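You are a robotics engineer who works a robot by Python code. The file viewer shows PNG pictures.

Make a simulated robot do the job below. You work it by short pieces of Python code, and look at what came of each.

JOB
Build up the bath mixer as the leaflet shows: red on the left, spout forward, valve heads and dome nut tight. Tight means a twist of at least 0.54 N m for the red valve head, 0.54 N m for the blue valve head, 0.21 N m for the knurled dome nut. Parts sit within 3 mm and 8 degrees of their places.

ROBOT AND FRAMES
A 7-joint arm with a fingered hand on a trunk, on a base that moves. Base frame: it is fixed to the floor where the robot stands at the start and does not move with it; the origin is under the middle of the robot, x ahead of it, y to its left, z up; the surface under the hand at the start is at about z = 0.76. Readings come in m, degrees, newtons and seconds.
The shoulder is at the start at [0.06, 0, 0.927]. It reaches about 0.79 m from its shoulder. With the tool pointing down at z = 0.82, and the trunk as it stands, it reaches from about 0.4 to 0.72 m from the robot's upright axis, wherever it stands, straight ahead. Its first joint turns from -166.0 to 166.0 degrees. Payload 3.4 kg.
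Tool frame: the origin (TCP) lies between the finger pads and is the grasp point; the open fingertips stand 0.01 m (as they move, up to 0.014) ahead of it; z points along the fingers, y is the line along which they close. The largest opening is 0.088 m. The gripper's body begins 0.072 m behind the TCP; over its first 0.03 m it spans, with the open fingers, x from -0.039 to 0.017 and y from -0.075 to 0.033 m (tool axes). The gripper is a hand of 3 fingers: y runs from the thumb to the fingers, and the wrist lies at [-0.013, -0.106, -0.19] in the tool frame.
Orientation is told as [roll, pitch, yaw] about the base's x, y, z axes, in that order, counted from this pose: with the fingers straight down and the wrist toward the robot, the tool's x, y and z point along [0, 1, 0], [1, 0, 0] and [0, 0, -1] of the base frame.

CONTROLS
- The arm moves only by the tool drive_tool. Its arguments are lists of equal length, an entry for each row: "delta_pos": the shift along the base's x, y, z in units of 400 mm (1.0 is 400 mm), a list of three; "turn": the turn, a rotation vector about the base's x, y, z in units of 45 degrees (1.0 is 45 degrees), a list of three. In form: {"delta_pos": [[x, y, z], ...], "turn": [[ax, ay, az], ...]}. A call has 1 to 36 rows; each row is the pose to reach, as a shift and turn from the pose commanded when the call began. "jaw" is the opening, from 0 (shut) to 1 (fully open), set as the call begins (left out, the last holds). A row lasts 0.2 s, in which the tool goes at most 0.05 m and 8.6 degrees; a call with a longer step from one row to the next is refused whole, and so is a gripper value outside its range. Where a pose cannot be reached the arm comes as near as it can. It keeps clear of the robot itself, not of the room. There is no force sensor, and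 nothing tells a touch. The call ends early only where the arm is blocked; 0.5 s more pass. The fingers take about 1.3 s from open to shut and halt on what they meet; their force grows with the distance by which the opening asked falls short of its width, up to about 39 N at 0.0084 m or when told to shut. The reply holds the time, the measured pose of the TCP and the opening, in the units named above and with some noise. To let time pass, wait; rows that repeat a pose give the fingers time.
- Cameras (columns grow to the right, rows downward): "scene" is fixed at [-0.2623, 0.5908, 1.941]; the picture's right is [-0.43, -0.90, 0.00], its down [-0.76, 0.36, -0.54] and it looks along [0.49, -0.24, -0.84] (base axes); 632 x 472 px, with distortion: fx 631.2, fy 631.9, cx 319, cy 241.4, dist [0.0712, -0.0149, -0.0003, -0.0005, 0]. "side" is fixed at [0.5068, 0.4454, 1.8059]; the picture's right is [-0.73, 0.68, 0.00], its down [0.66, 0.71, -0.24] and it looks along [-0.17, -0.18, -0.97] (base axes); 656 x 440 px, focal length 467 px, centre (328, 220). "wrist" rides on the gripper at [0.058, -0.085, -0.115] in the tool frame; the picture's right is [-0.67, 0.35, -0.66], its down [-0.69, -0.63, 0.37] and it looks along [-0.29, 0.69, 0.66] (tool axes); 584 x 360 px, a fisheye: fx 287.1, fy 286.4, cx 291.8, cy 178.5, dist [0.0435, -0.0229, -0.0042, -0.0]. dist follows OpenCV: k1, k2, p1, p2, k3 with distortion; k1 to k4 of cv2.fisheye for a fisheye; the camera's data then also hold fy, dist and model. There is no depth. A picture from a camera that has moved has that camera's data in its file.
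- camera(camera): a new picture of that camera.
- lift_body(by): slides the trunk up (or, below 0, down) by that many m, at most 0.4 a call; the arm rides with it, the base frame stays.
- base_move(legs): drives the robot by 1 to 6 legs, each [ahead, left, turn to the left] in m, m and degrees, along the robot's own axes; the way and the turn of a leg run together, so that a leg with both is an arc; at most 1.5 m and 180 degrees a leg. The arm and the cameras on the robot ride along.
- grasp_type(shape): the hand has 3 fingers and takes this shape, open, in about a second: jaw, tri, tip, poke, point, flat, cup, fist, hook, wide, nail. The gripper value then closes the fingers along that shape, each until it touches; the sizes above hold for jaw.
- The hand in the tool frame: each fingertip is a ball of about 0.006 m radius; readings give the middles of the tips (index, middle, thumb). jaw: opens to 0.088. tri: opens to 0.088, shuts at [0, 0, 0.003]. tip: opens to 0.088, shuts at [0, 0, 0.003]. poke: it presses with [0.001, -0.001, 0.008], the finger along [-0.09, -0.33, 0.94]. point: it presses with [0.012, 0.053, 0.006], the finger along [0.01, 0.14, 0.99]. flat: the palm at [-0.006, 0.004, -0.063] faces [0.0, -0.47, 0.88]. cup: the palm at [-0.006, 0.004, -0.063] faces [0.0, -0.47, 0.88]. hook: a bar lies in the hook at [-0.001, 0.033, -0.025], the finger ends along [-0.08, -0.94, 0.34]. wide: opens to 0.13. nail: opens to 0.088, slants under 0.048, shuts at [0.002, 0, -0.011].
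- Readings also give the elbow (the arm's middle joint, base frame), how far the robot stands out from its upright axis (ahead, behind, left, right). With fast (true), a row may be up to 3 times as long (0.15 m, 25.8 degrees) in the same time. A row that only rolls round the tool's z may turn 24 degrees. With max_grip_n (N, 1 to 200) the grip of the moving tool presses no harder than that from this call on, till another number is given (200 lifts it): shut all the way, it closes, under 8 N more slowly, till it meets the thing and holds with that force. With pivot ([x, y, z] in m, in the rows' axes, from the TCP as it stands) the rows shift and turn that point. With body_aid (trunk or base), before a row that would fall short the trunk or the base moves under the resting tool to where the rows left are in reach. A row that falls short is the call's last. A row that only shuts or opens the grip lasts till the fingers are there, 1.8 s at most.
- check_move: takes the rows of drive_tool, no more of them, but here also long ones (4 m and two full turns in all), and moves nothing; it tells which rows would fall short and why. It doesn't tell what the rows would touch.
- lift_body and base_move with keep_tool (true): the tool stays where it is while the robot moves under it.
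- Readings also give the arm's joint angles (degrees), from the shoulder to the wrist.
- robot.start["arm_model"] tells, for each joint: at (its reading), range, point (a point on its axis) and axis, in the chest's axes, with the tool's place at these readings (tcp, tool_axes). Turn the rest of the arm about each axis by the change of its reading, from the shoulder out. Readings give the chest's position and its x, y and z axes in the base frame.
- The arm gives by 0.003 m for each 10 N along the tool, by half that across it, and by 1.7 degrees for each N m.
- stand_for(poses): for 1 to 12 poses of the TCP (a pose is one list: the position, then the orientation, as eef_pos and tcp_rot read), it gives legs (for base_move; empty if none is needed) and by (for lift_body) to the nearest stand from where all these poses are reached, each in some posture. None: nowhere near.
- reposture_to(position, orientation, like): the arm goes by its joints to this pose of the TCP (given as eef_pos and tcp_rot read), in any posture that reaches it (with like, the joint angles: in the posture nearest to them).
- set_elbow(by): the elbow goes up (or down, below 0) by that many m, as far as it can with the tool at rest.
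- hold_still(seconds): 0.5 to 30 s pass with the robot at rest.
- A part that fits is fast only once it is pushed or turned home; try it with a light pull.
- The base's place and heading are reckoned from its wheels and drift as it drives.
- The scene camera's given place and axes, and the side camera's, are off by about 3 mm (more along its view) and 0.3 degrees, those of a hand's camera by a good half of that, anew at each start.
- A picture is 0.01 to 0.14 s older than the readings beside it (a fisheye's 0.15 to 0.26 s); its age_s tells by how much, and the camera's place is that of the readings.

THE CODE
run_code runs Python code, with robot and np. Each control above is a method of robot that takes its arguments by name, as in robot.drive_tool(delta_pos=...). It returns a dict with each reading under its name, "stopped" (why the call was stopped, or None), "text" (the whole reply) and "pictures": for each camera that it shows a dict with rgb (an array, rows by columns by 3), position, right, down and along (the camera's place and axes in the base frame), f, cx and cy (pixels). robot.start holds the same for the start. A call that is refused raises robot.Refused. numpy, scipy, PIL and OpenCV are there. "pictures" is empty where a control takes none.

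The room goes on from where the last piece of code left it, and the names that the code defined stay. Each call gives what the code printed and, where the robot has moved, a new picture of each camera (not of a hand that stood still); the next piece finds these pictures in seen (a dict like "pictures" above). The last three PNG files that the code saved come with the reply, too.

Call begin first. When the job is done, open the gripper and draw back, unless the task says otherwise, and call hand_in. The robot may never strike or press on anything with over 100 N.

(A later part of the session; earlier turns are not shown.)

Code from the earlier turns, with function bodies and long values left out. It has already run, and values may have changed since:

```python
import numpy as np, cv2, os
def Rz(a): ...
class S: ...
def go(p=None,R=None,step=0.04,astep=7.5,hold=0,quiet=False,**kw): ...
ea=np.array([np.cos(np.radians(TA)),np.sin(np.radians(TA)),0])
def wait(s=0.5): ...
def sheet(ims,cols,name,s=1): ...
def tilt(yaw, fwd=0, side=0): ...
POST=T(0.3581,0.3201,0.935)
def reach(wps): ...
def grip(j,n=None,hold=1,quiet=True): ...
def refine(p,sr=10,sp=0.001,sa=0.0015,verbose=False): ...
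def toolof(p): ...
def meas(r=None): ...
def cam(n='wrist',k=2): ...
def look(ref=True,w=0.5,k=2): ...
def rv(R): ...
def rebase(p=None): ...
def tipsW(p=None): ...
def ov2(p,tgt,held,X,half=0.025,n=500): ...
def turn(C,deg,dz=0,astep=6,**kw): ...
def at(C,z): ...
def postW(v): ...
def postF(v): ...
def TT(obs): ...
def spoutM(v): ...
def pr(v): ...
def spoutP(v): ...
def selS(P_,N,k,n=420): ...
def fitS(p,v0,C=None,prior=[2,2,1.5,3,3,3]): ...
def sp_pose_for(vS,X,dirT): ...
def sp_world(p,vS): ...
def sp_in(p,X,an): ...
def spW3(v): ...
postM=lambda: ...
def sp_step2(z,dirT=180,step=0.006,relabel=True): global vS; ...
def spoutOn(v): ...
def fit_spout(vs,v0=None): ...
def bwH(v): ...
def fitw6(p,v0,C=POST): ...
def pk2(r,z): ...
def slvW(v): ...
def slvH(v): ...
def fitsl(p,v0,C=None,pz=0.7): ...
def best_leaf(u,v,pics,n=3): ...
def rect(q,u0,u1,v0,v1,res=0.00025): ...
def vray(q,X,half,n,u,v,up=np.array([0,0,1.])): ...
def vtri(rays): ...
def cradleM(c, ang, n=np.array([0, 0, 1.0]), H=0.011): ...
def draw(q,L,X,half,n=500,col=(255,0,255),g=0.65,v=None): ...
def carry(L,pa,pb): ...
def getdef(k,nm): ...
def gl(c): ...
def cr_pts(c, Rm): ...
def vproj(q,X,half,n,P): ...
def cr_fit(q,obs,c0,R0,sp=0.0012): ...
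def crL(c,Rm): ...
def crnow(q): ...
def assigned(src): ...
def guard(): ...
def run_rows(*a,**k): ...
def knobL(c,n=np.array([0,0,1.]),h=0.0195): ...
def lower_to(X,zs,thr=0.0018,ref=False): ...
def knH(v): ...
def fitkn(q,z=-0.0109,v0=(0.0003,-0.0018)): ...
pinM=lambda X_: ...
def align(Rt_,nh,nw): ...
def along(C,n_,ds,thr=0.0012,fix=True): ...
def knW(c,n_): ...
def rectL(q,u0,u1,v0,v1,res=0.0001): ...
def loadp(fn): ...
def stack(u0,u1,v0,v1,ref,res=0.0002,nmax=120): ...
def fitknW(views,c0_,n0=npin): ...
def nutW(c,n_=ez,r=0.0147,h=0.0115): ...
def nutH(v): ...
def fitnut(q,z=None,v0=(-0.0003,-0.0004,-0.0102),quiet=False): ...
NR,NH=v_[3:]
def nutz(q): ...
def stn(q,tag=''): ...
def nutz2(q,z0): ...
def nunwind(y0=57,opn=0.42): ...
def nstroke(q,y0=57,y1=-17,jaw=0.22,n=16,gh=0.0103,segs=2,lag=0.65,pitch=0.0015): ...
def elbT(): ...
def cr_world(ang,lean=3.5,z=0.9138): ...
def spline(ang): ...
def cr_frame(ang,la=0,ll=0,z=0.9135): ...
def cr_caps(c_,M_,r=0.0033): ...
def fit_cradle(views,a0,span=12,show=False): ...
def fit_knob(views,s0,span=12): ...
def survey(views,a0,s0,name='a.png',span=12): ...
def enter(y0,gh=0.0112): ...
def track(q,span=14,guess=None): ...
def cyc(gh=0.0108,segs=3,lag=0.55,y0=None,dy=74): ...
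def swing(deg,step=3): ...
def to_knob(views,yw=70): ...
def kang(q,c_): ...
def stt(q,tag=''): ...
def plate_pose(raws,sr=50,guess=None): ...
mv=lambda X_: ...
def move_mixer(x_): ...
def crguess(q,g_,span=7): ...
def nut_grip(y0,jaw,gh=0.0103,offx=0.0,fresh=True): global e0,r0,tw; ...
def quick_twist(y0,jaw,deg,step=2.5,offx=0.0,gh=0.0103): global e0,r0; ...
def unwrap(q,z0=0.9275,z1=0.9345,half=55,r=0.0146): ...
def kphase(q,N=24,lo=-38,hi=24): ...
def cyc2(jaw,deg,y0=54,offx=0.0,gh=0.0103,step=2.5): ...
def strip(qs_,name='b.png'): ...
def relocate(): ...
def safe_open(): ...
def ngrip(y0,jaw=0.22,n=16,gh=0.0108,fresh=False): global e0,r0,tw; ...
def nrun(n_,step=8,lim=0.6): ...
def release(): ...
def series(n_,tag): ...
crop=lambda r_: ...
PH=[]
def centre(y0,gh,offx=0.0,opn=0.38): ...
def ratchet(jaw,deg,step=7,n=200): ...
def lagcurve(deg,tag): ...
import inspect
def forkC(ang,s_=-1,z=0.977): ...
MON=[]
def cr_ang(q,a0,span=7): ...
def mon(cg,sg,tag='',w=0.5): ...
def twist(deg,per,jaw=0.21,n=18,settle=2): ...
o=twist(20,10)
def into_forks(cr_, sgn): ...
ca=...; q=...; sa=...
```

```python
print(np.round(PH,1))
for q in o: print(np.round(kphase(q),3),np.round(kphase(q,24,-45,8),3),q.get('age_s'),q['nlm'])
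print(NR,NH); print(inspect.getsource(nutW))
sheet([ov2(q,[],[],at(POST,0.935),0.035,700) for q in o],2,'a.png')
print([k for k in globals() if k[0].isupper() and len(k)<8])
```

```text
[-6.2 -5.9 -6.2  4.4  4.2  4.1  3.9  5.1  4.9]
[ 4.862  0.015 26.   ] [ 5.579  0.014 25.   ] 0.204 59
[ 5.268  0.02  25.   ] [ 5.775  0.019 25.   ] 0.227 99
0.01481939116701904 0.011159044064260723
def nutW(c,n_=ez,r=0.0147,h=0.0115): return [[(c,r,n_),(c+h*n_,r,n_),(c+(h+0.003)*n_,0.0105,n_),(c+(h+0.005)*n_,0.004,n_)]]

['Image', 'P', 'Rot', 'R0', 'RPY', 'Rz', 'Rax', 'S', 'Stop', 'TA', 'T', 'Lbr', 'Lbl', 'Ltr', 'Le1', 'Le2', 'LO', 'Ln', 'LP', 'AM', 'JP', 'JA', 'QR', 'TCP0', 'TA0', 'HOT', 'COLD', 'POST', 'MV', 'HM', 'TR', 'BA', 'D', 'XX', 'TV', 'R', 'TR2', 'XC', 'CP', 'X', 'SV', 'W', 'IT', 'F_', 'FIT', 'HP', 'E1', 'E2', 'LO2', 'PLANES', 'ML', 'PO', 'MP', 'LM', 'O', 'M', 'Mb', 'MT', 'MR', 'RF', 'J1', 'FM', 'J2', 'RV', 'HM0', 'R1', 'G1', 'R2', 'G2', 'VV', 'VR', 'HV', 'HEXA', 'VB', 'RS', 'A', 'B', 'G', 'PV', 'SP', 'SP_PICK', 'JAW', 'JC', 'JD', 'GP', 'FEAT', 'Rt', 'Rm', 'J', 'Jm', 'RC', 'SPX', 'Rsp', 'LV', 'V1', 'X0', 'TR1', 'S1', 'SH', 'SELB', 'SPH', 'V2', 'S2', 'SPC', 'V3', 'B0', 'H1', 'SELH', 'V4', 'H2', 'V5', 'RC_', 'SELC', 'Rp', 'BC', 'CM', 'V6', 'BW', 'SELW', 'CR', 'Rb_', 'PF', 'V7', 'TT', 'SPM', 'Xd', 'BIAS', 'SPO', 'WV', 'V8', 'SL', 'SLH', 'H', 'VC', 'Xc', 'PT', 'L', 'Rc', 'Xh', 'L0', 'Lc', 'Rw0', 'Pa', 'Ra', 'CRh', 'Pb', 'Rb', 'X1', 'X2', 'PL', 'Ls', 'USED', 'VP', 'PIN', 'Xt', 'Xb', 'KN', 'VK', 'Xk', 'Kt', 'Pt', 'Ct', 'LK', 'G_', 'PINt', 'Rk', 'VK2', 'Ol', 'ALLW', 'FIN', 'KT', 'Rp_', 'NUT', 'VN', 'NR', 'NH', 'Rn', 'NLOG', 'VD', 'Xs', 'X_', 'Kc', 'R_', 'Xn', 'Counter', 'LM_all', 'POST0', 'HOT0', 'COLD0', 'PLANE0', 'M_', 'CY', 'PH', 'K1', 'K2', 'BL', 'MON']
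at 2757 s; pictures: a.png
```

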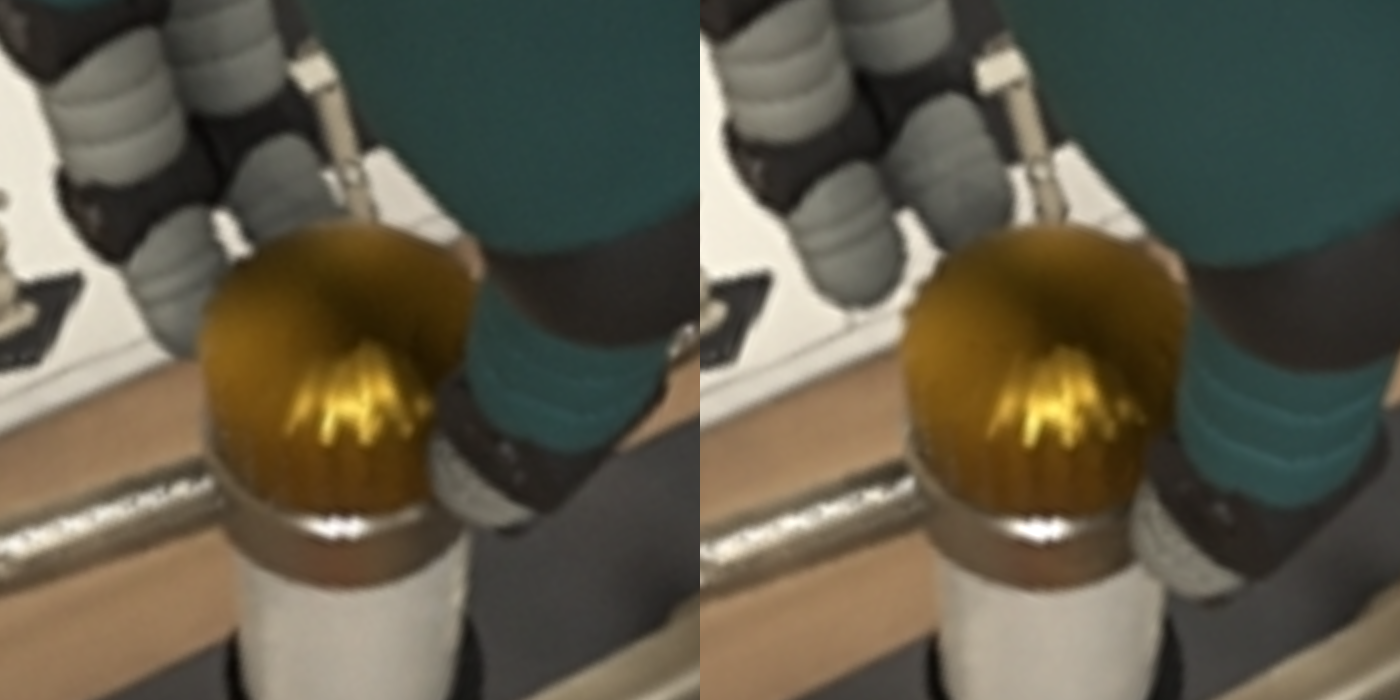

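```python
def to_nut(yw,gh=0.0105):
    go(at(S.p,1.01),S.R,step=0.015,quiet=True); grip(0.42)
    go(at(POST,1.015),tilt(yw),quiet=True)
    q=enter(yw,gh); q=centre(yw,gh,opn=0.42); S.cra=cr_ang(q,S.cra)[0]; print('cradle',S.cra); return q
S.cra=-2
q=to_nut(45); print(fit_knob([q],-1,4)[0])
o=twist(20,10,jaw=0.21,n=18)
if o: q=centre(45,0.0105,opn=0.42); S.cra=cr_ang(q,S.cra-3)[0]; print(S.cra,fit_knob([q],-1,4)[0])
```

```text
open: nut z 927.40 x 0.1 s 0.53
phase -4.1 (0.021) nut z 927.0 x -0.0 post in tool [-0.4  0.1 11.1]
cradle -2.25
spout ang -1.4 r 80.0 knob z 882.8 score 0.88
-1.3892979853061445
gripped 0.022 [[6.6, 16.4, 2.9], [-8.7, 17.4, 3.2], [0.3, -18.2, 1.4]] lag 0.17 e [-0.1  0.5 -1. ]
twisted dt 0.90 0.0208 [[9.6, 16.2, 2.8], [-6.8, 18.8, 3.6], [-4.0, -18.8, 2.0]] lag [0.5  0.12 0.27] -> [ 0.18  0.08 -0.13] e [ 1.1 -1.6 -0. ] -> [-0.2 -0.3 -0.7]
   pic lag [ 0.22 -0.01  0.86] mm [2.1 0.1 0.2] phase -3.9 (0.018) cradle (np.float64(-2.75), np.float64(0.4487609148025513))
phase -4.4 (0.019) nut z 927.0 x -0.0 post in tool [-0.4  0.2 10.4]
spout ang -1.5 r 80.0 knob z 882.9 score 0.89
-3.0 -1.454190168367792
at 2776 s; pictures: scene, wrist, side
```

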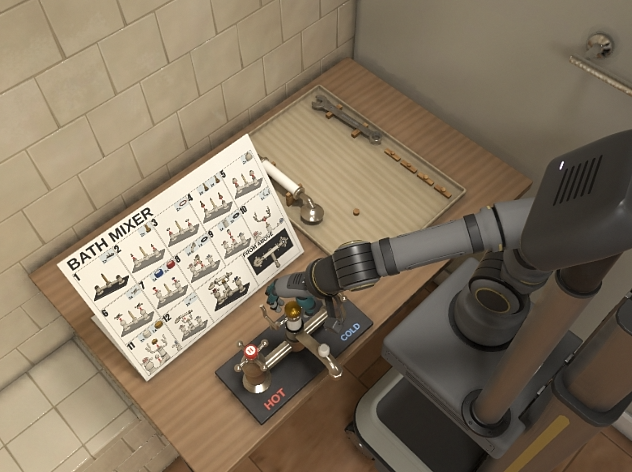

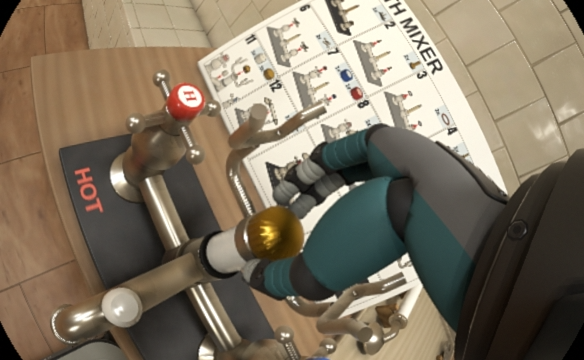

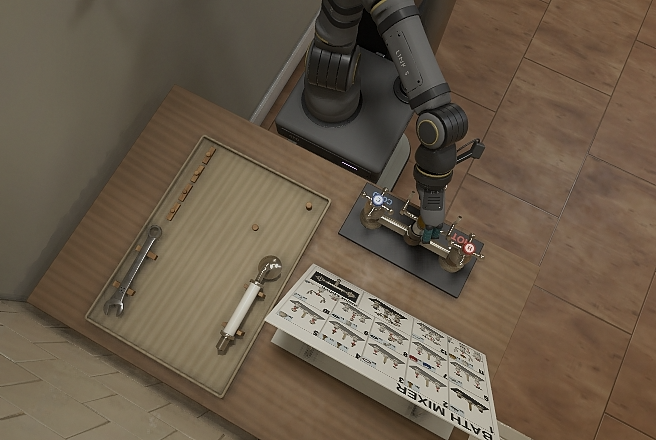

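```python
def twist2(deg,per,jaw=None,n=18,settle=2,samples=3,shift=0.0):
    if jaw is not None:
        grip(jaw,n=n,hold=settle)
        if S.last['fingertips'][2][1]>-0.014: safe_open(); return None
    rec=[('pre',S.last['time_s'],rv(meas()[1]@S.R.T)[2],cam(k=1),S.last['fingertips'],S.p.copy(),S.R.copy())]
    n_=int(np.ceil(abs(deg)/per)); c_=S.p.copy(); R_=S.R.copy(); Re=Rz(-deg)@R_
    run_rows([(c_+Re[:,0]*shift*i_/n_,Rz(-deg*i_/n_)@R_) for i_ in range(1,n_+1)],True)
    for k_ in range(samples):
        rec.append(('ld',S.last['time_s'],rv(meas()[1]@S.R.T)[2],cam(k=1),S.last['fingertips'],S.p.copy(),S.R.copy()))
        th=S.last['fingertips'][2]
        if k_==samples-1 or (jaw is not None and (abs(th[0])>0.0055 or th[1]>-0.015)): break
        run_rows([(S.p,S.R)],True)
    ok=safe_open() if jaw is not None else True
    if ok: wait(0.5); rec.append(('rel',S.last['time_s'],rv(meas()[1]@S.R.T)[2],cam(k=2),S.last['fingertips'],S.p.copy(),S.R.copy()))
    out_=[]
    for tg,t_,rl,q,ft,pc_,Rc_ in rec:
        q=refine(q); q['tool']=toolof(q); out_.append(q); ft=np.array(ft)*1000
        print('%3s t %.2f'%(tg,t_-rec[0][1]),'read %.2f'%rl,'pic',rv(q['tool'][1]@Rc_.T).round(2),'e',(Rc_.T@(q['tool'][0]-pc_)*1000).round(1),'phase %.1f'%kphase(q,24,-45,8)[0],'x',ft[:,0].round(1),'y',ft[:,1].round(1),'z',ft[:,2].round(1))
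    return out_ if ok else None
print('free'); o0=twist2(20,10)
q=centre(45,0.0105,opn=0.42)
print('grip'); o1=twist2(20,10,jaw=0.21,n=18)
if o1: q=centre(45,0.0105,opn=0.42); S.cra=cr_ang(q,S.cra)[0]; print(S.cra)
```

```text
free
pre t 0.00 read -0.23 pic [-0.08 -0.04 -0.17] e [ 0.1 -0.7  0.5] phase -3.8 x [ 7.6 -6.8  1. ] y [ 25.4  24.3 -25.3] z [3.2 2.7 2.7]
 ld t 0.90 read -0.23 pic [0.29 0.03 0.5 ] e [ 0.8 -1.2  0.2] phase -0.7 x [ 7.6 -6.8  1. ] y [ 25.4  24.3 -25.3] z [3.2 2.7 2.7]
 ld t 1.10 read -0.23 pic [ 0.4  -0.05 -0.24] e [ 1.1 -0.3  0.4] phase -3.4 x [ 7.6 -6.8  1. ] y [ 25.4  24.3 -25.3] z [3.2 2.7 2.7]
 ld t 1.40 read -0.03 pic [ 0.38 -0.06 -0.17] e [ 1.2 -0.4  0.4] phase -3.6 x [ 7.6 -6.8  1. ] y [ 25.4  24.3 -25.3] z [3.2 2.7 2.7]
rel t 1.90 read -0.03 pic [ 0.38 -0.07 -0.12] e [ 1.2 -0.4  0.4] phase -3.6 x [ 7.6 -6.8  1. ] y [ 25.4  24.3 -25.3] z [3.2 2.7 2.7]
phase -4.0 (0.023) nut z 927.2 x 0.0 post in tool [ 0.2  0.6 10.7]
grip
pre t 0.00 read -0.03 pic [-0.14  0.37 -0.01] e [-0.2 -0.6  0.6] phase -3.6 x [ 7.  -7.2  0. ] y [ 17.5  16.1 -18.5] z [3.1 3.1 1.7]
 ld t 0.90 read -0.03 pic [0.   0.19 0.87] e [ 0.7 -0.6  1. ] phase -3.4 x [ 7.7 -7.2 -5.3] y [ 16.3  16.1 -18.1] z [3.2 3.1 1.6]
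 ld t 1.30 read 0.07 pic [-0.06  0.21  0.04] e [ 0.8 -0.8  0.9] phase -4.0 x [ 7.7 -7.2 -3.7] y [ 16.3  16.1 -17.3] z [3.2 3.1 2.3]
 ld t 1.90 read 0.07 pic [-0.05  0.23  0.18] e [ 0.7 -0.8  0.7] phase -4.1 x [ 7.9 -7.2 -3.2] y [ 15.9  16.1 -17.9] z [3.4 3.1 2.3]
rel t 3.80 read -0.13 pic [-0.07  0.23 -0.15] e [ 0.9 -0.6  0.5] phase -3.9 x [ 6.5 -6.7 -0.5] y [ 24.3  25.  -25.2] z [3.1 3.1 1.3]
phase -5.1 (0.019) nut z 927.0 x 0.0 post in tool [ 0.1  0.6 10.5]
-3.25
at 2789 s; pictures: scene, wrist, side
```

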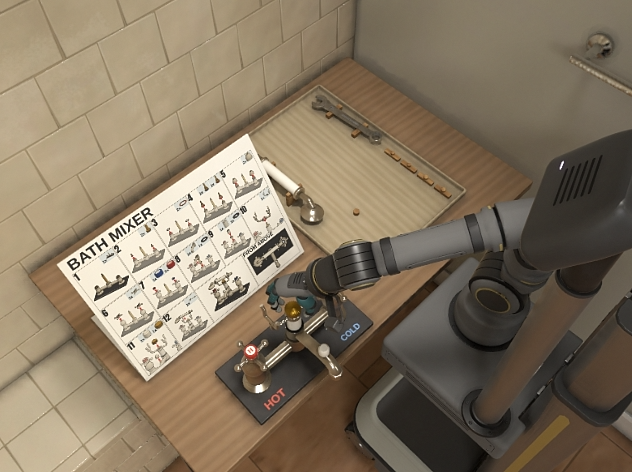

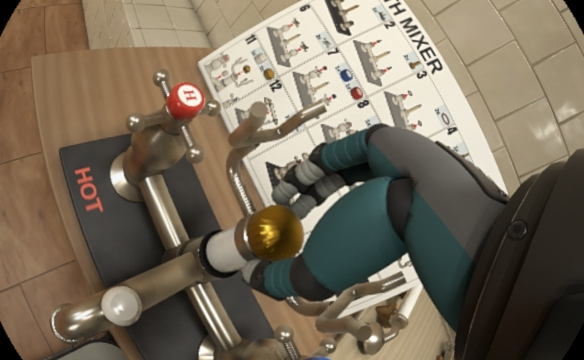

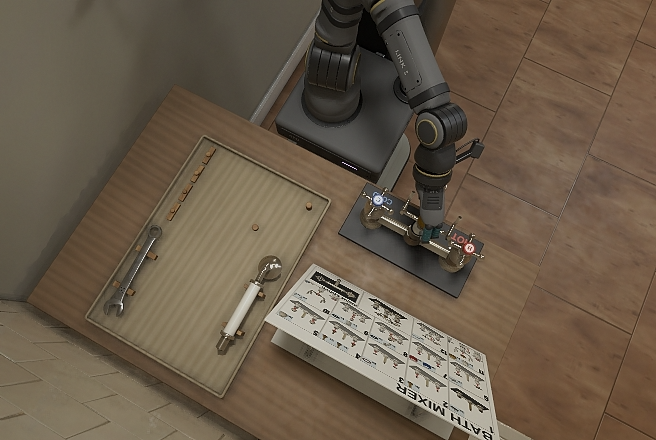

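```python
q=centre(45,0.0082,opn=0.42)
o1=twist2(14,14,jaw=0.19,n=26,samples=2)
if o1: q=centre(45,0.0082,opn=0.42); S.cra=cr_ang(q,S.cra)[0]; print(S.cra); sheet([ov2(q,[],[],at(POST,0.935),0.035,500) for q in o1[:3]],3,'a.png')
```

```text
phase -4.5 (0.019) nut z 927.2 x 0.1 post in tool [0.1 0.4 8.3]
pre t 0.00 read -0.23 pic [-0.08  0.25 -0.2 ] e [-2.1 -1.1 -0.9] phase -1.1 x [ 7.8 -7.8 -2.3] y [ 14.5  12.2 -15.5] z [3.4 1.6 2. ]
 ld t 1.20 read -0.13 pic [ 0.34  0.19 -0.05] e [-2.   0.5 -2.3] phase -7.3 x [ 7.8 -8.8 -5.2] y [ 14.5  13.3 -15.4] z [3.4 2.9 2.5]
 ld t 2.40 read -0.13 pic [ 0.28  0.24 -0.1 ] e [-1.9 -0.1 -1.9] phase 7.5 x [ 6.7 -8.8 -5.2] y [ 14.3  13.3 -15.4] z [3.  2.9 2.5]
rel t 4.40 read -0.13 pic [ 0.34  0.05 -0.02] e [ 0.2 -0.6 -0.4] phase 6.6 x [ 6.9 -6.8  0.5] y [ 23.3  24.1 -25.2] z [3.6 3.  2.1]
phase 6.4 (0.025) nut z 927.5 x 0.2 post in tool [0.3 0.3 7.9]
3.75
at 2799 s; pictures: scene, wrist, side, a.png
```

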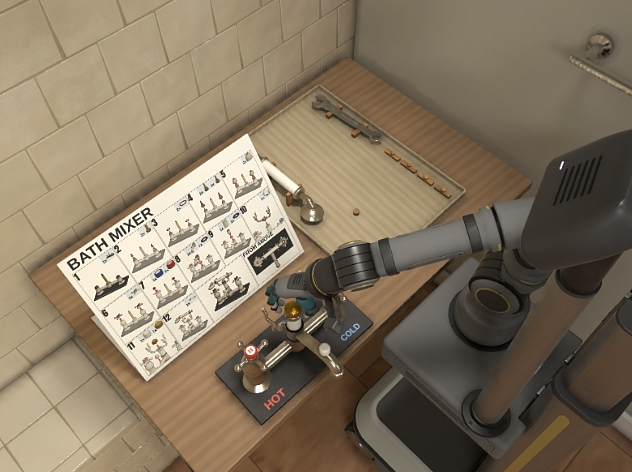

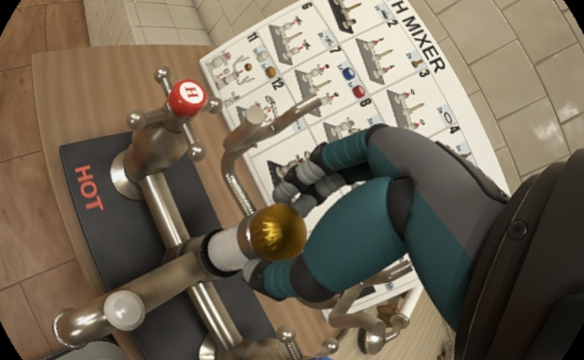

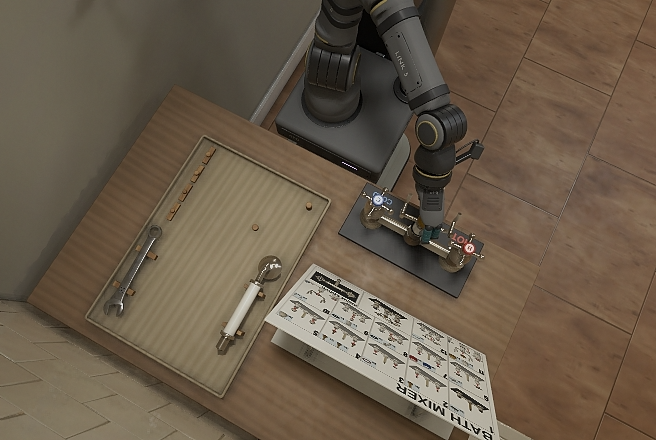

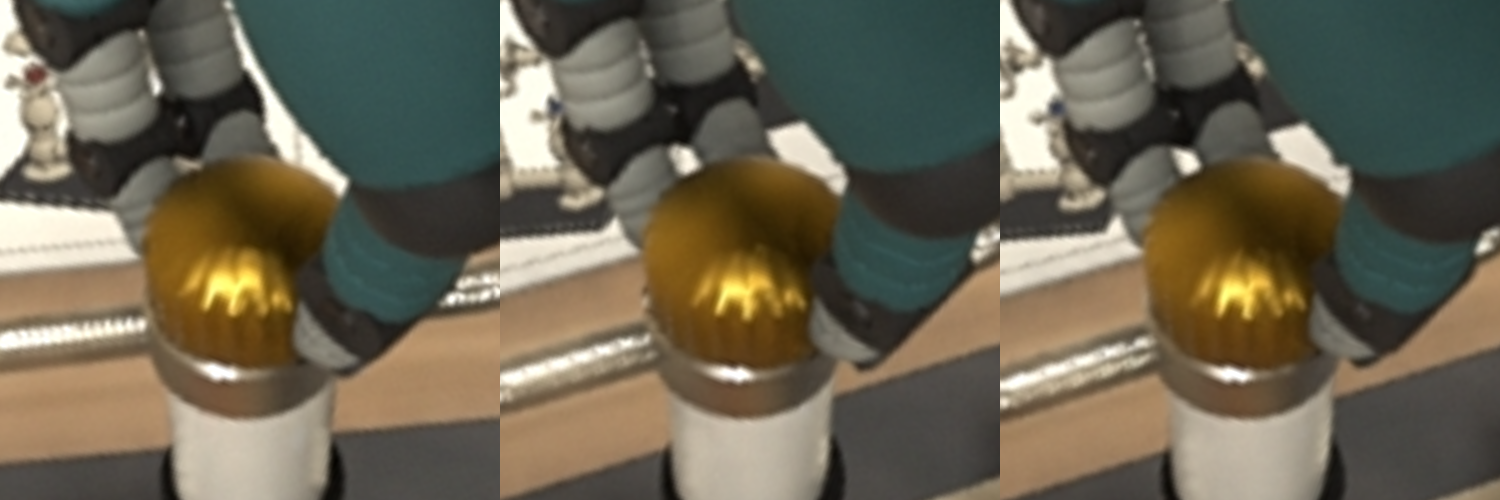

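```python
print([cr_ang(x_,8,span=22) for x_ in o1+[q]])
print([fit_knob([x_],6,14)[0] for x_ in o1+[q]])
go(at(S.p,1.018),S.R,step=0.015,quiet=True)
v1=look()
go(at(POST,1.018)-0.01*ea,tilt(70),quiet=True); v2=look()
ca=cr_ang(v2,8,22)[0]
print(survey([v1,v2],ca,6,span=12))
```

```text
[(np.float64(1.75), np.float64(0.5067202627658844)), (np.float64(-1.0), np.float64(0.46471993923187255)), (np.float64(0.75), np.float64(0.4625750482082367)), (np.float64(4.25), np.float64(0.4585186421871186)), (np.float64(5.25), np.float64(0.48916757106781006))]
spout ang -0.6 r 79.9 knob z 883.5 score 0.89
spout ang -1.3 r 79.9 knob z 883.4 score 0.83
spout ang -0.9 r 80.0 knob z 883.5 score 0.85
spout ang 0.1 r 79.9 knob z 883.4 score 0.89
spout ang 0.4 r 79.8 knob z 883.0 score 0.89
[np.float64(-0.6355186947792668), np.float64(-1.2867123095038917), np.float64(-0.8788170091517388), np.float64(0.07233290304008021), np.float64(0.3807068871324431)]
cradle ang 5.0 lean a 0.2 l 0.9 score 0.50
spout ang 0.4 r 79.8 knob z 882.0 score 0.79
(array([4.9714, 0.2178, 0.9177]), np.float64(0.3536203851602003), array([0.1447, 0.3879, 0.882 ]))
at 2803 s; pictures: scene, wrist, side, a.png
```

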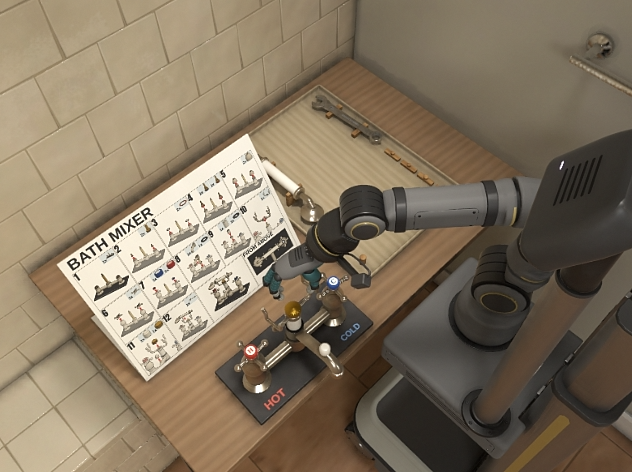

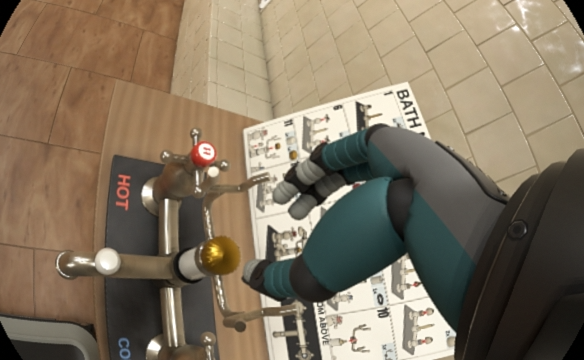

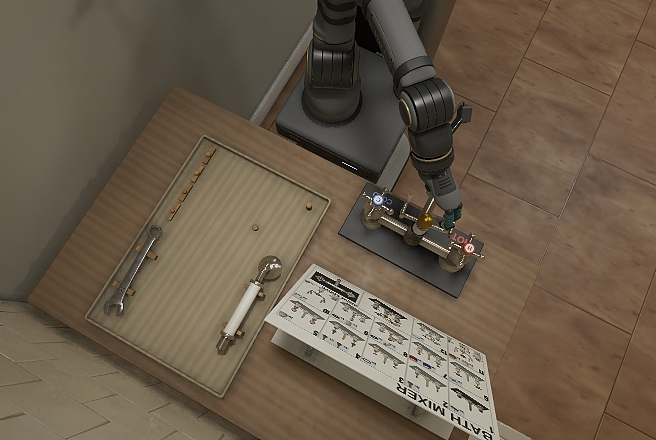

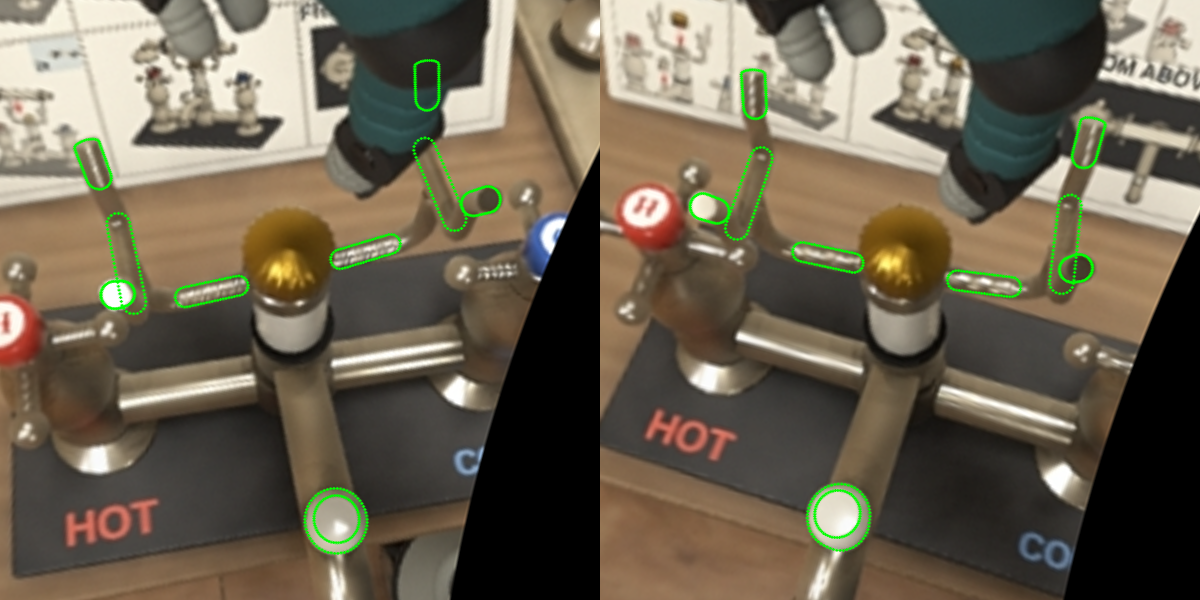

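```python
S.sa=0.4; cr_=5.0
grip(0.96,n=200)
y0=108.7+cr_; Rf=tilt(y0,-5)
print('y axis z-comp',Rf[2,1])
print(reach([(at(POST,1.005),Rf),(at(POST,0.962),Rf),(at(POST,0.962),tilt(y0-40,-5))])[0])
go(at(POST,1.008),Rf,quiet=True); q=look(); rebase(q)
go(at(POST,0.988),Rf,step=0.012,quiet=True); q=look(); rebase(q)
go(at(POST,0.976),Rf,step=0.008,quiet=True)
q,ca,sa=mon(cr_,S.sa,'in')
def tips_cr(q,ang):
    c_,M_=cr_frame(ang,0,0); t_=(tipsW(q)-at(POST,0))@M_; return (t_*1000).round(1)
print(tips_cr(q,ca))
go(at(POST,0.976)+Rf@np.array([0.003,0,0]),tilt(y0-3.6,-5),quiet=True)
q,ca,sa=mon(ca,sa,'off'); print(tips_cr(q,ca))
sheet([ov2(m['q'],cr_caps(*cr_frame(*m['cr'])),[],at(POST,0.95),0.09,600) for m in (MON[-2],MON[-1])],2,'a.png')
```

```text
y axis z-comp -0.08715574274765818
True
in yaw 113.7 lag -0.09 (read -0.04 -> -0.04) tilt [0.05 0.09] e [-0.1 -0.7  0.5] | cradle 3.8 (0.47) spout 0.4 phase 5.5 (0.030) | tips x [ 6.9 -7.2 -0.4] y [ 47.   47.5 -47.9]
[[ 45.7   7.8 968.7]
 [ 46.5  -6.3 968.4]
 [-48.5  -1.5 979. ]]
off yaw 110.1 lag 0.12 (read 0.06 -> 0.16) tilt [0.   0.05] e [-0.8 -0.7  0.4] | cradle 6.5 (0.50) spout 0.2 phase 5.3 (0.020) | tips x [ 6.9 -7.2 -0.4] y [ 47.   47.5 -47.9]
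[[ 46.2   5.1 968.7]
 [ 45.5  -9.  968.4]
 [-48.4   6.  979.1]]
at 2821 s; pictures: scene, wrist, side, a.png
```

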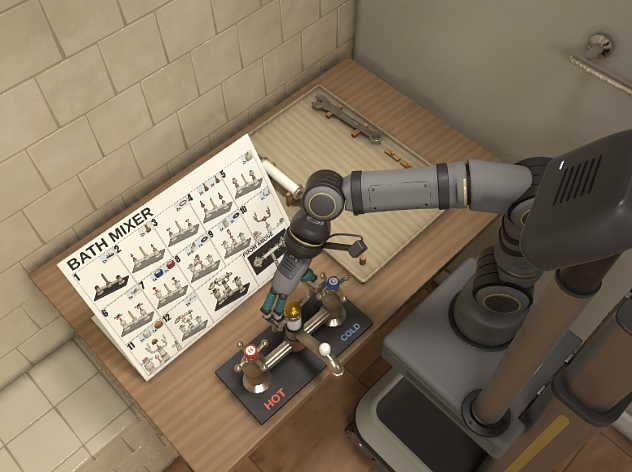

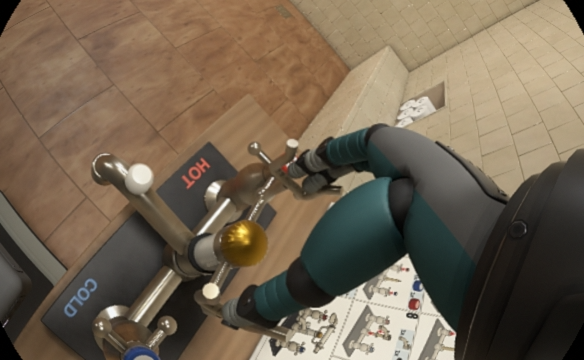

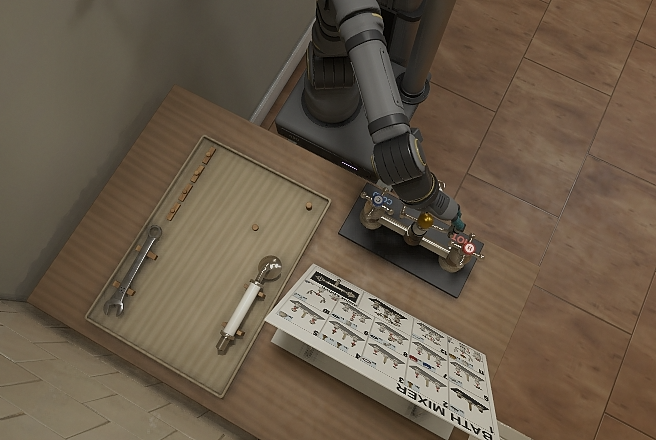

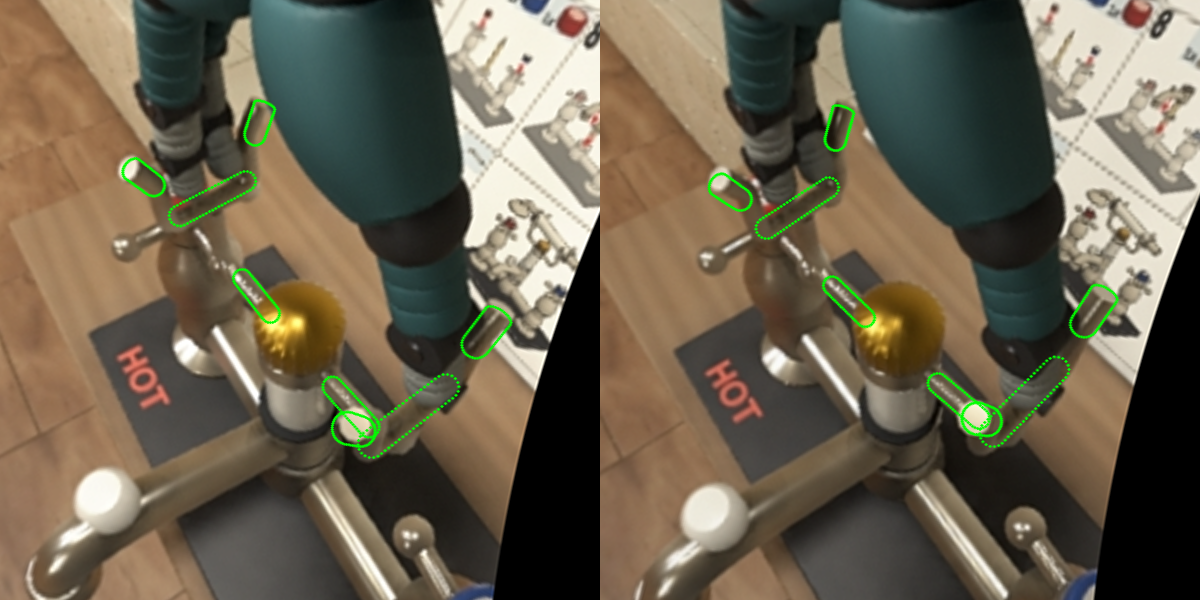

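```python
u_=cr_frame(5,0,0)[1][:,0]; w_=cr_frame(5,0,0)[1][:,1]
Fp=tipsW(q)[:2].mean(0)
Q=Rz(-2.0); pn=Fp+Q@(S.p-Fp)+0.0022*u_+0.0008*w_
go(pn,Q@S.R,quiet=True); q,ca,sa=mon(5,sa,'ctr'); print(tips_cr(q,5))
ez0=(q['tool'][0]-S.p)[2]
for z in (0.971,0.968,0.9655):
    go(at(S.p,z),S.R,step=0.003,quiet=True); q,ca,sa=mon(5,sa,'z%.1f'%(z*1000)); f_=((q['tool'][0]-S.p)[2]-ez0)/0.0003; print('F %.1f'%f_,tips_cr(q,5).tolist())
    if f_>12: break
sheet([ov2(m['q'],cr_caps(*cr_frame(5,-0.1,0.9)),[],at(POST,0.95),0.09,600) for m in (MON[-4],MON[-1])],2,'a.png')
```

```text
ctr yaw 108.1 lag 0.08 (read 0.15 -> 0.14) tilt [0.13 0.4 ] e [-0.7  0.2 -0.7] | cradle 5.2 (0.53) spout 0.5 phase 4.7 (0.016) | tips x [ 6.9 -7.2 -1.2] y [ 47.   47.5 -48.7]
[[ 49.6   7.1 969.9]
 [ 48.7  -6.9 969.6]
 [-46.    8.2 979.8]]
z971.0 yaw 108.1 lag 0.13 (read 0.14 -> 0.13) tilt [0.07 0.43] e [-0.4 -0.7  0. ] | cradle 6.0 (0.51) spout 1.6 phase 4.8 (0.022) | tips x [ 6.9 -7.2 -1.7] y [ 47.   47.5 -49.1]
F -2.1 [[48.7, 7.5, 964.3], [47.8, -6.6, 963.9], [-47.4, 8.0, 973.4]]
z968.0 yaw 108.1 lag 0.17 (read 0.23 -> 0.23) tilt [0.27 0.49] e [-0.7 -1.2 -0.7] | cradle 5.8 (0.50) spout 1.9 phase 5.7 (0.024) | tips x [ 6.9 -6.9 -1.7] y [ 47.   48.6 -49.1]
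F 0.5 [[48.2, 7.3, 962.2], [48.5, -6.6, 961.8], [-47.9, 7.7, 971.0]]
z965.5 yaw 108.1 lag 0.13 (read 0.24 -> 0.23) tilt [0.34 0.57] e [-0.7 -0.2 -2.3] | cradle 5.8 (0.47) spout 1.7 phase 5.0 (0.026) | tips x [ 6.9 -6.9 -1.9] y [ 47.   48.6 -47.8]
F 5.4 [[49.4, 7.2, 961.3], [49.6, -6.7, 960.8], [-45.5, 7.4, 970.0]]
at 2831 s; pictures: scene, wrist, side, a.png
```

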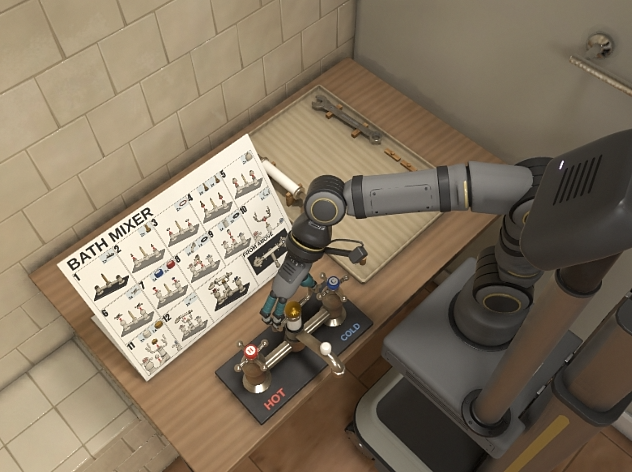

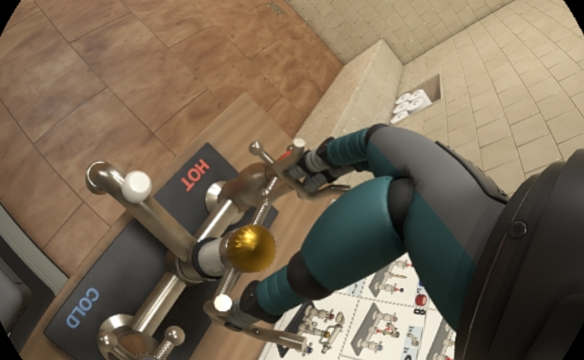

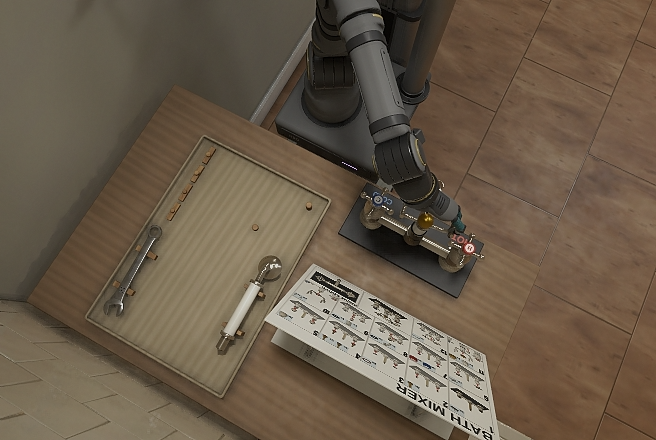

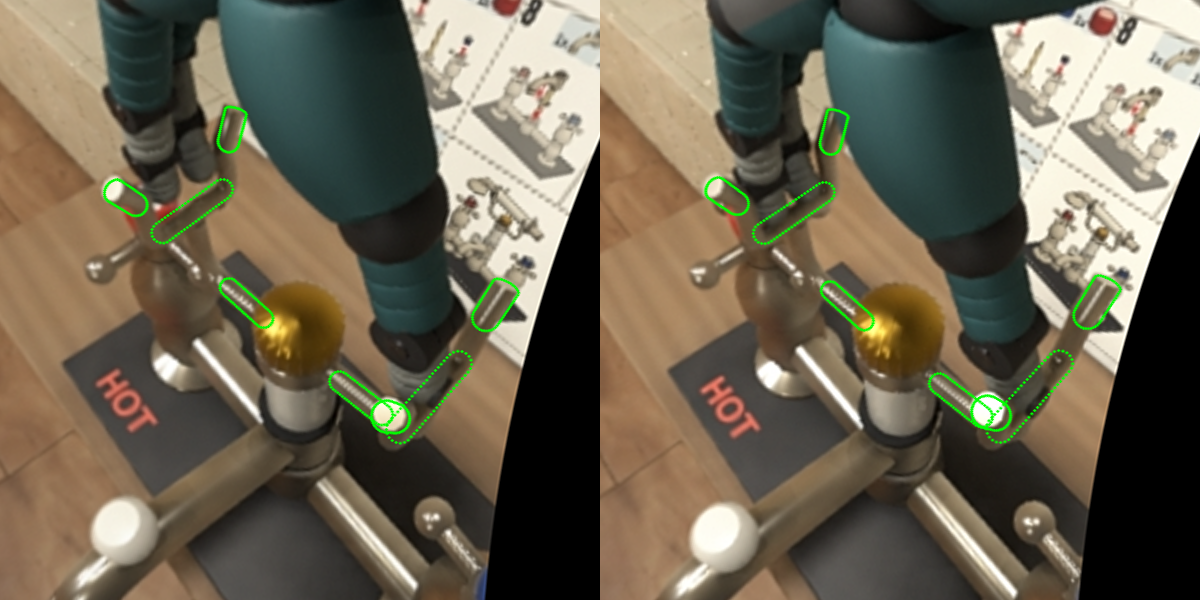

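```python
go(at(S.p,0.9635)-0.0006*u_,S.R,step=0.003,quiet=True); q,ca,sa=mon(5,sa,'press'); print(tips_cr(q,5).tolist())
cg=5
for i in range(4):
    turn(at(POST,0),-2,astep=2); cg-=2; q,ca,sa=mon(cg,sa,w=0.5); print(tips_cr(q,cg).tolist())
    if MON[-1]['lag'][2]>1.4: break
sheet([ov2(m['q'],cr_caps(*cr_frame(*m['cr'])),[],at(POST,0.95),0.09,600) for m in (MON[-4],MON[-1])],2,'a.png')
```

```text
press yaw 108.1 lag 0.18 (read 0.16 -> 0.26) tilt [0.69 0.28] e [-1.1  0.4 -2.7] | cradle 5.0 (0.49) spout 0.6 phase 4.9 (0.029) | tips x [ 7.7 -8.2 -1.9] y [ 48.3  50.1 -47.8]
[[50.9, 7.4, 960.9], [51.0, -8.6, 959.5], [-45.4, 6.9, 968.2]]
 yaw 106.1 lag 0.29 (read 0.54 -> 0.44) tilt [0.7  0.58] e [-0.8  0.2 -2.8] | cradle 3.8 (0.50) spout -1.6 phase 3.3 (0.023) | tips x [ 7.7 -6.3 -1.9] y [ 48.3  49.3 -47.9]
[[50.7, 7.8, 961.1], [50.3, -6.2, 959.9], [-45.8, 7.1, 967.9]]
 yaw 104.1 lag 0.16 (read 0.27 -> 0.18) tilt [0.84 0.07] e [-0.5  0.1 -2.9] | cradle 2.0 (0.51) spout -2.2 phase 3.9 (0.025) | tips x [ 7.7 -6.3 -1.2] y [ 48.3  49.3 -47. ]
[[50.6, 8.0, 961.1], [50.2, -6.1, 960.0], [-44.9, 8.1, 967.9]]
 yaw 102.1 lag 0.31 (read 0.45 -> 0.35) tilt [0.85 0.28] e [-0.7  0.1 -2.7] | cradle 0.0 (0.49) spout -3.0 phase 3.3 (0.029) | tips x [ 7.7 -6.3 -1.2] y [ 48.3  49.3 -47. ]
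[[50.5, 7.9, 961.1], [50.2, -6.1, 959.9], [-44.9, 7.8, 967.7]]
 yaw 100.1 lag 0.17 (read 0.19 -> 0.09) tilt [0.71 0.02] e [-0.4  0.4 -3. ] | cradle -0.8 (0.51) spout -3.8 phase 3.8 (0.028) | tips x [ 7.7 -6.3 -1.2] y [ 48.3  49.3 -47. ]
[[50.9, 8.0, 961.1], [50.5, -6.0, 960.0], [-44.5, 8.2, 968.1]]
at 2839 s; pictures: scene, wrist, side, a.png
```

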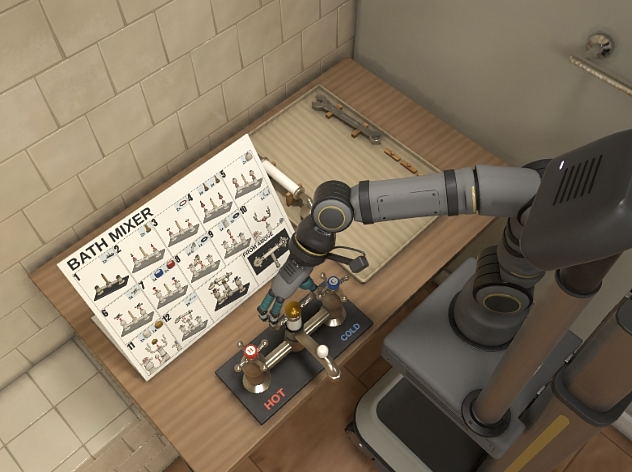

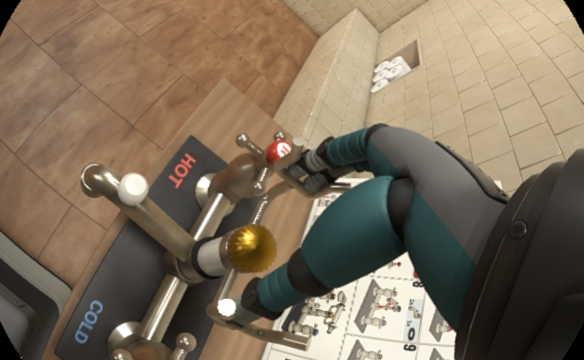

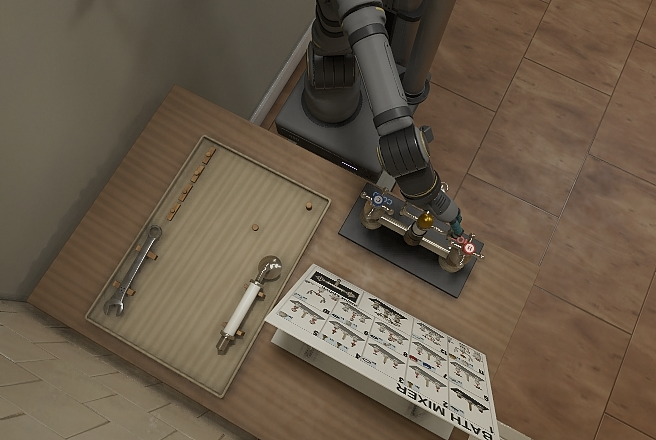

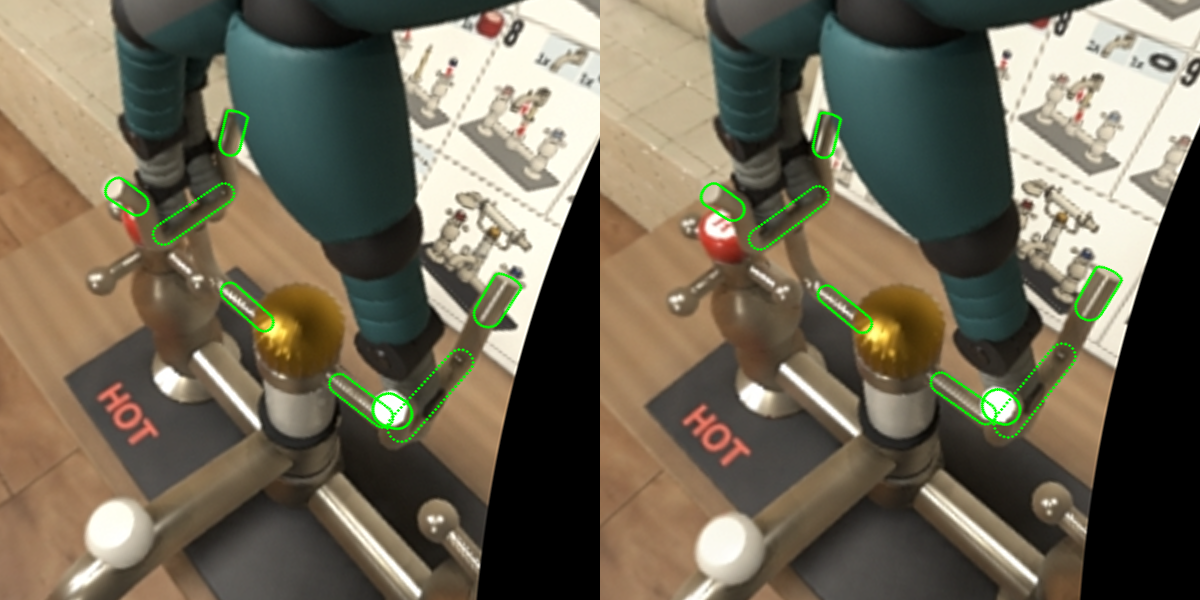

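```python
S.cra=-1
q=to_nut(40,0.015)
PRF=[]
for gh in (0.0165,0.015,0.0135,0.012,0.0105,0.009,0.0075):
    go(at(POST,S.nz+gh),S.R,quiet=True); qo=look()
    grip(0.15,n=5,hold=3); r_=S.last; qg=look(w=0.5); r_=S.last
    tw=(tipsW(qg)-at(POST,0))*1000
    print('gh %.1f open %.1f'%(gh*1000,r_['opening']*1000),'r',np.hypot(tw[:,0],tw[:,1]).round(1),'z',tw[:,2].round(1),'de',(S.R.T@(qg['tool'][0]-qo['tool'][0])*1000).round(1),'phase %.1f'%kphase(qg,24,-45,8)[0],'x',[round(t[0]*1000,1) for t in r_['fingertips']])
    PRF.append(qg)
    if not safe_open(): break
q=look(); print(kphase(q),cr_ang(q,-1,12))
sheet([ov2(q,[],[],at(POST,0.935),0.035,400) for q in PRF],4,'a.png')
```

```text
open: nut z 927.30 x 0.0 s 0.52
phase 5.1 (0.030) nut z 927.3 x 0.1 post in tool [-0.2 -0.3 15.1]
cradle -1.25
gh 16.5 open 26.5 r [19.2 18.8 19.6] z [940.3 939.7 940.6] de [-0.1 -1.   0.1] phase 5.7 x [8.1, -6.4, 0.5]
gh 15.0 open 24.4 r [19.  18.9 19.2] z [938.6 938.1 938.4] de [-0.1 -0.9 -0.1] phase 5.3 x [7.0, -7.1, -0.3]
gh 13.5 open 26.5 r [18.7 19.1 20.2] z [936.4 937.4 936.9] de [-0.  -1.   0.3] phase 5.1 x [6.3, -7.2, 0.4]
gh 12.0 open 24.8 r [19.4 18.1 19.9] z [935.3 935.7 935.5] de [ 0.1 -1.1  0. ] phase 5.2 x [6.4, -7.1, 0.4]
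gh 10.5 open 25.1 r [18.6 19.3 19.3] z [934.3 932.8 934.4] de [-0.1 -0.9  0.2] phase 5.5 x [7.7, -7.2, 0.2]
gh 9.0 open 23.5 r [17.5 18.2 16.7] z [933.2 932.8 933.8] de [-0.6 -1.1 -0.7] phase 6.1 x [7.5, -8.4, -2.3]
gh 7.5 open 24.2 r [18. 19. 19.] z [933.1 932.9 934.2] de [-0.8 -0.9 -2.7] phase 6.8 x [7.1, -8.4, -2.2]
(np.float64(5.890624186715175), np.float64(0.01752120600154401), 25) (np.float64(0.75), np.float64(0.4853098809719086))
at 2880 s; pictures: scene, wrist, side, a.png
```

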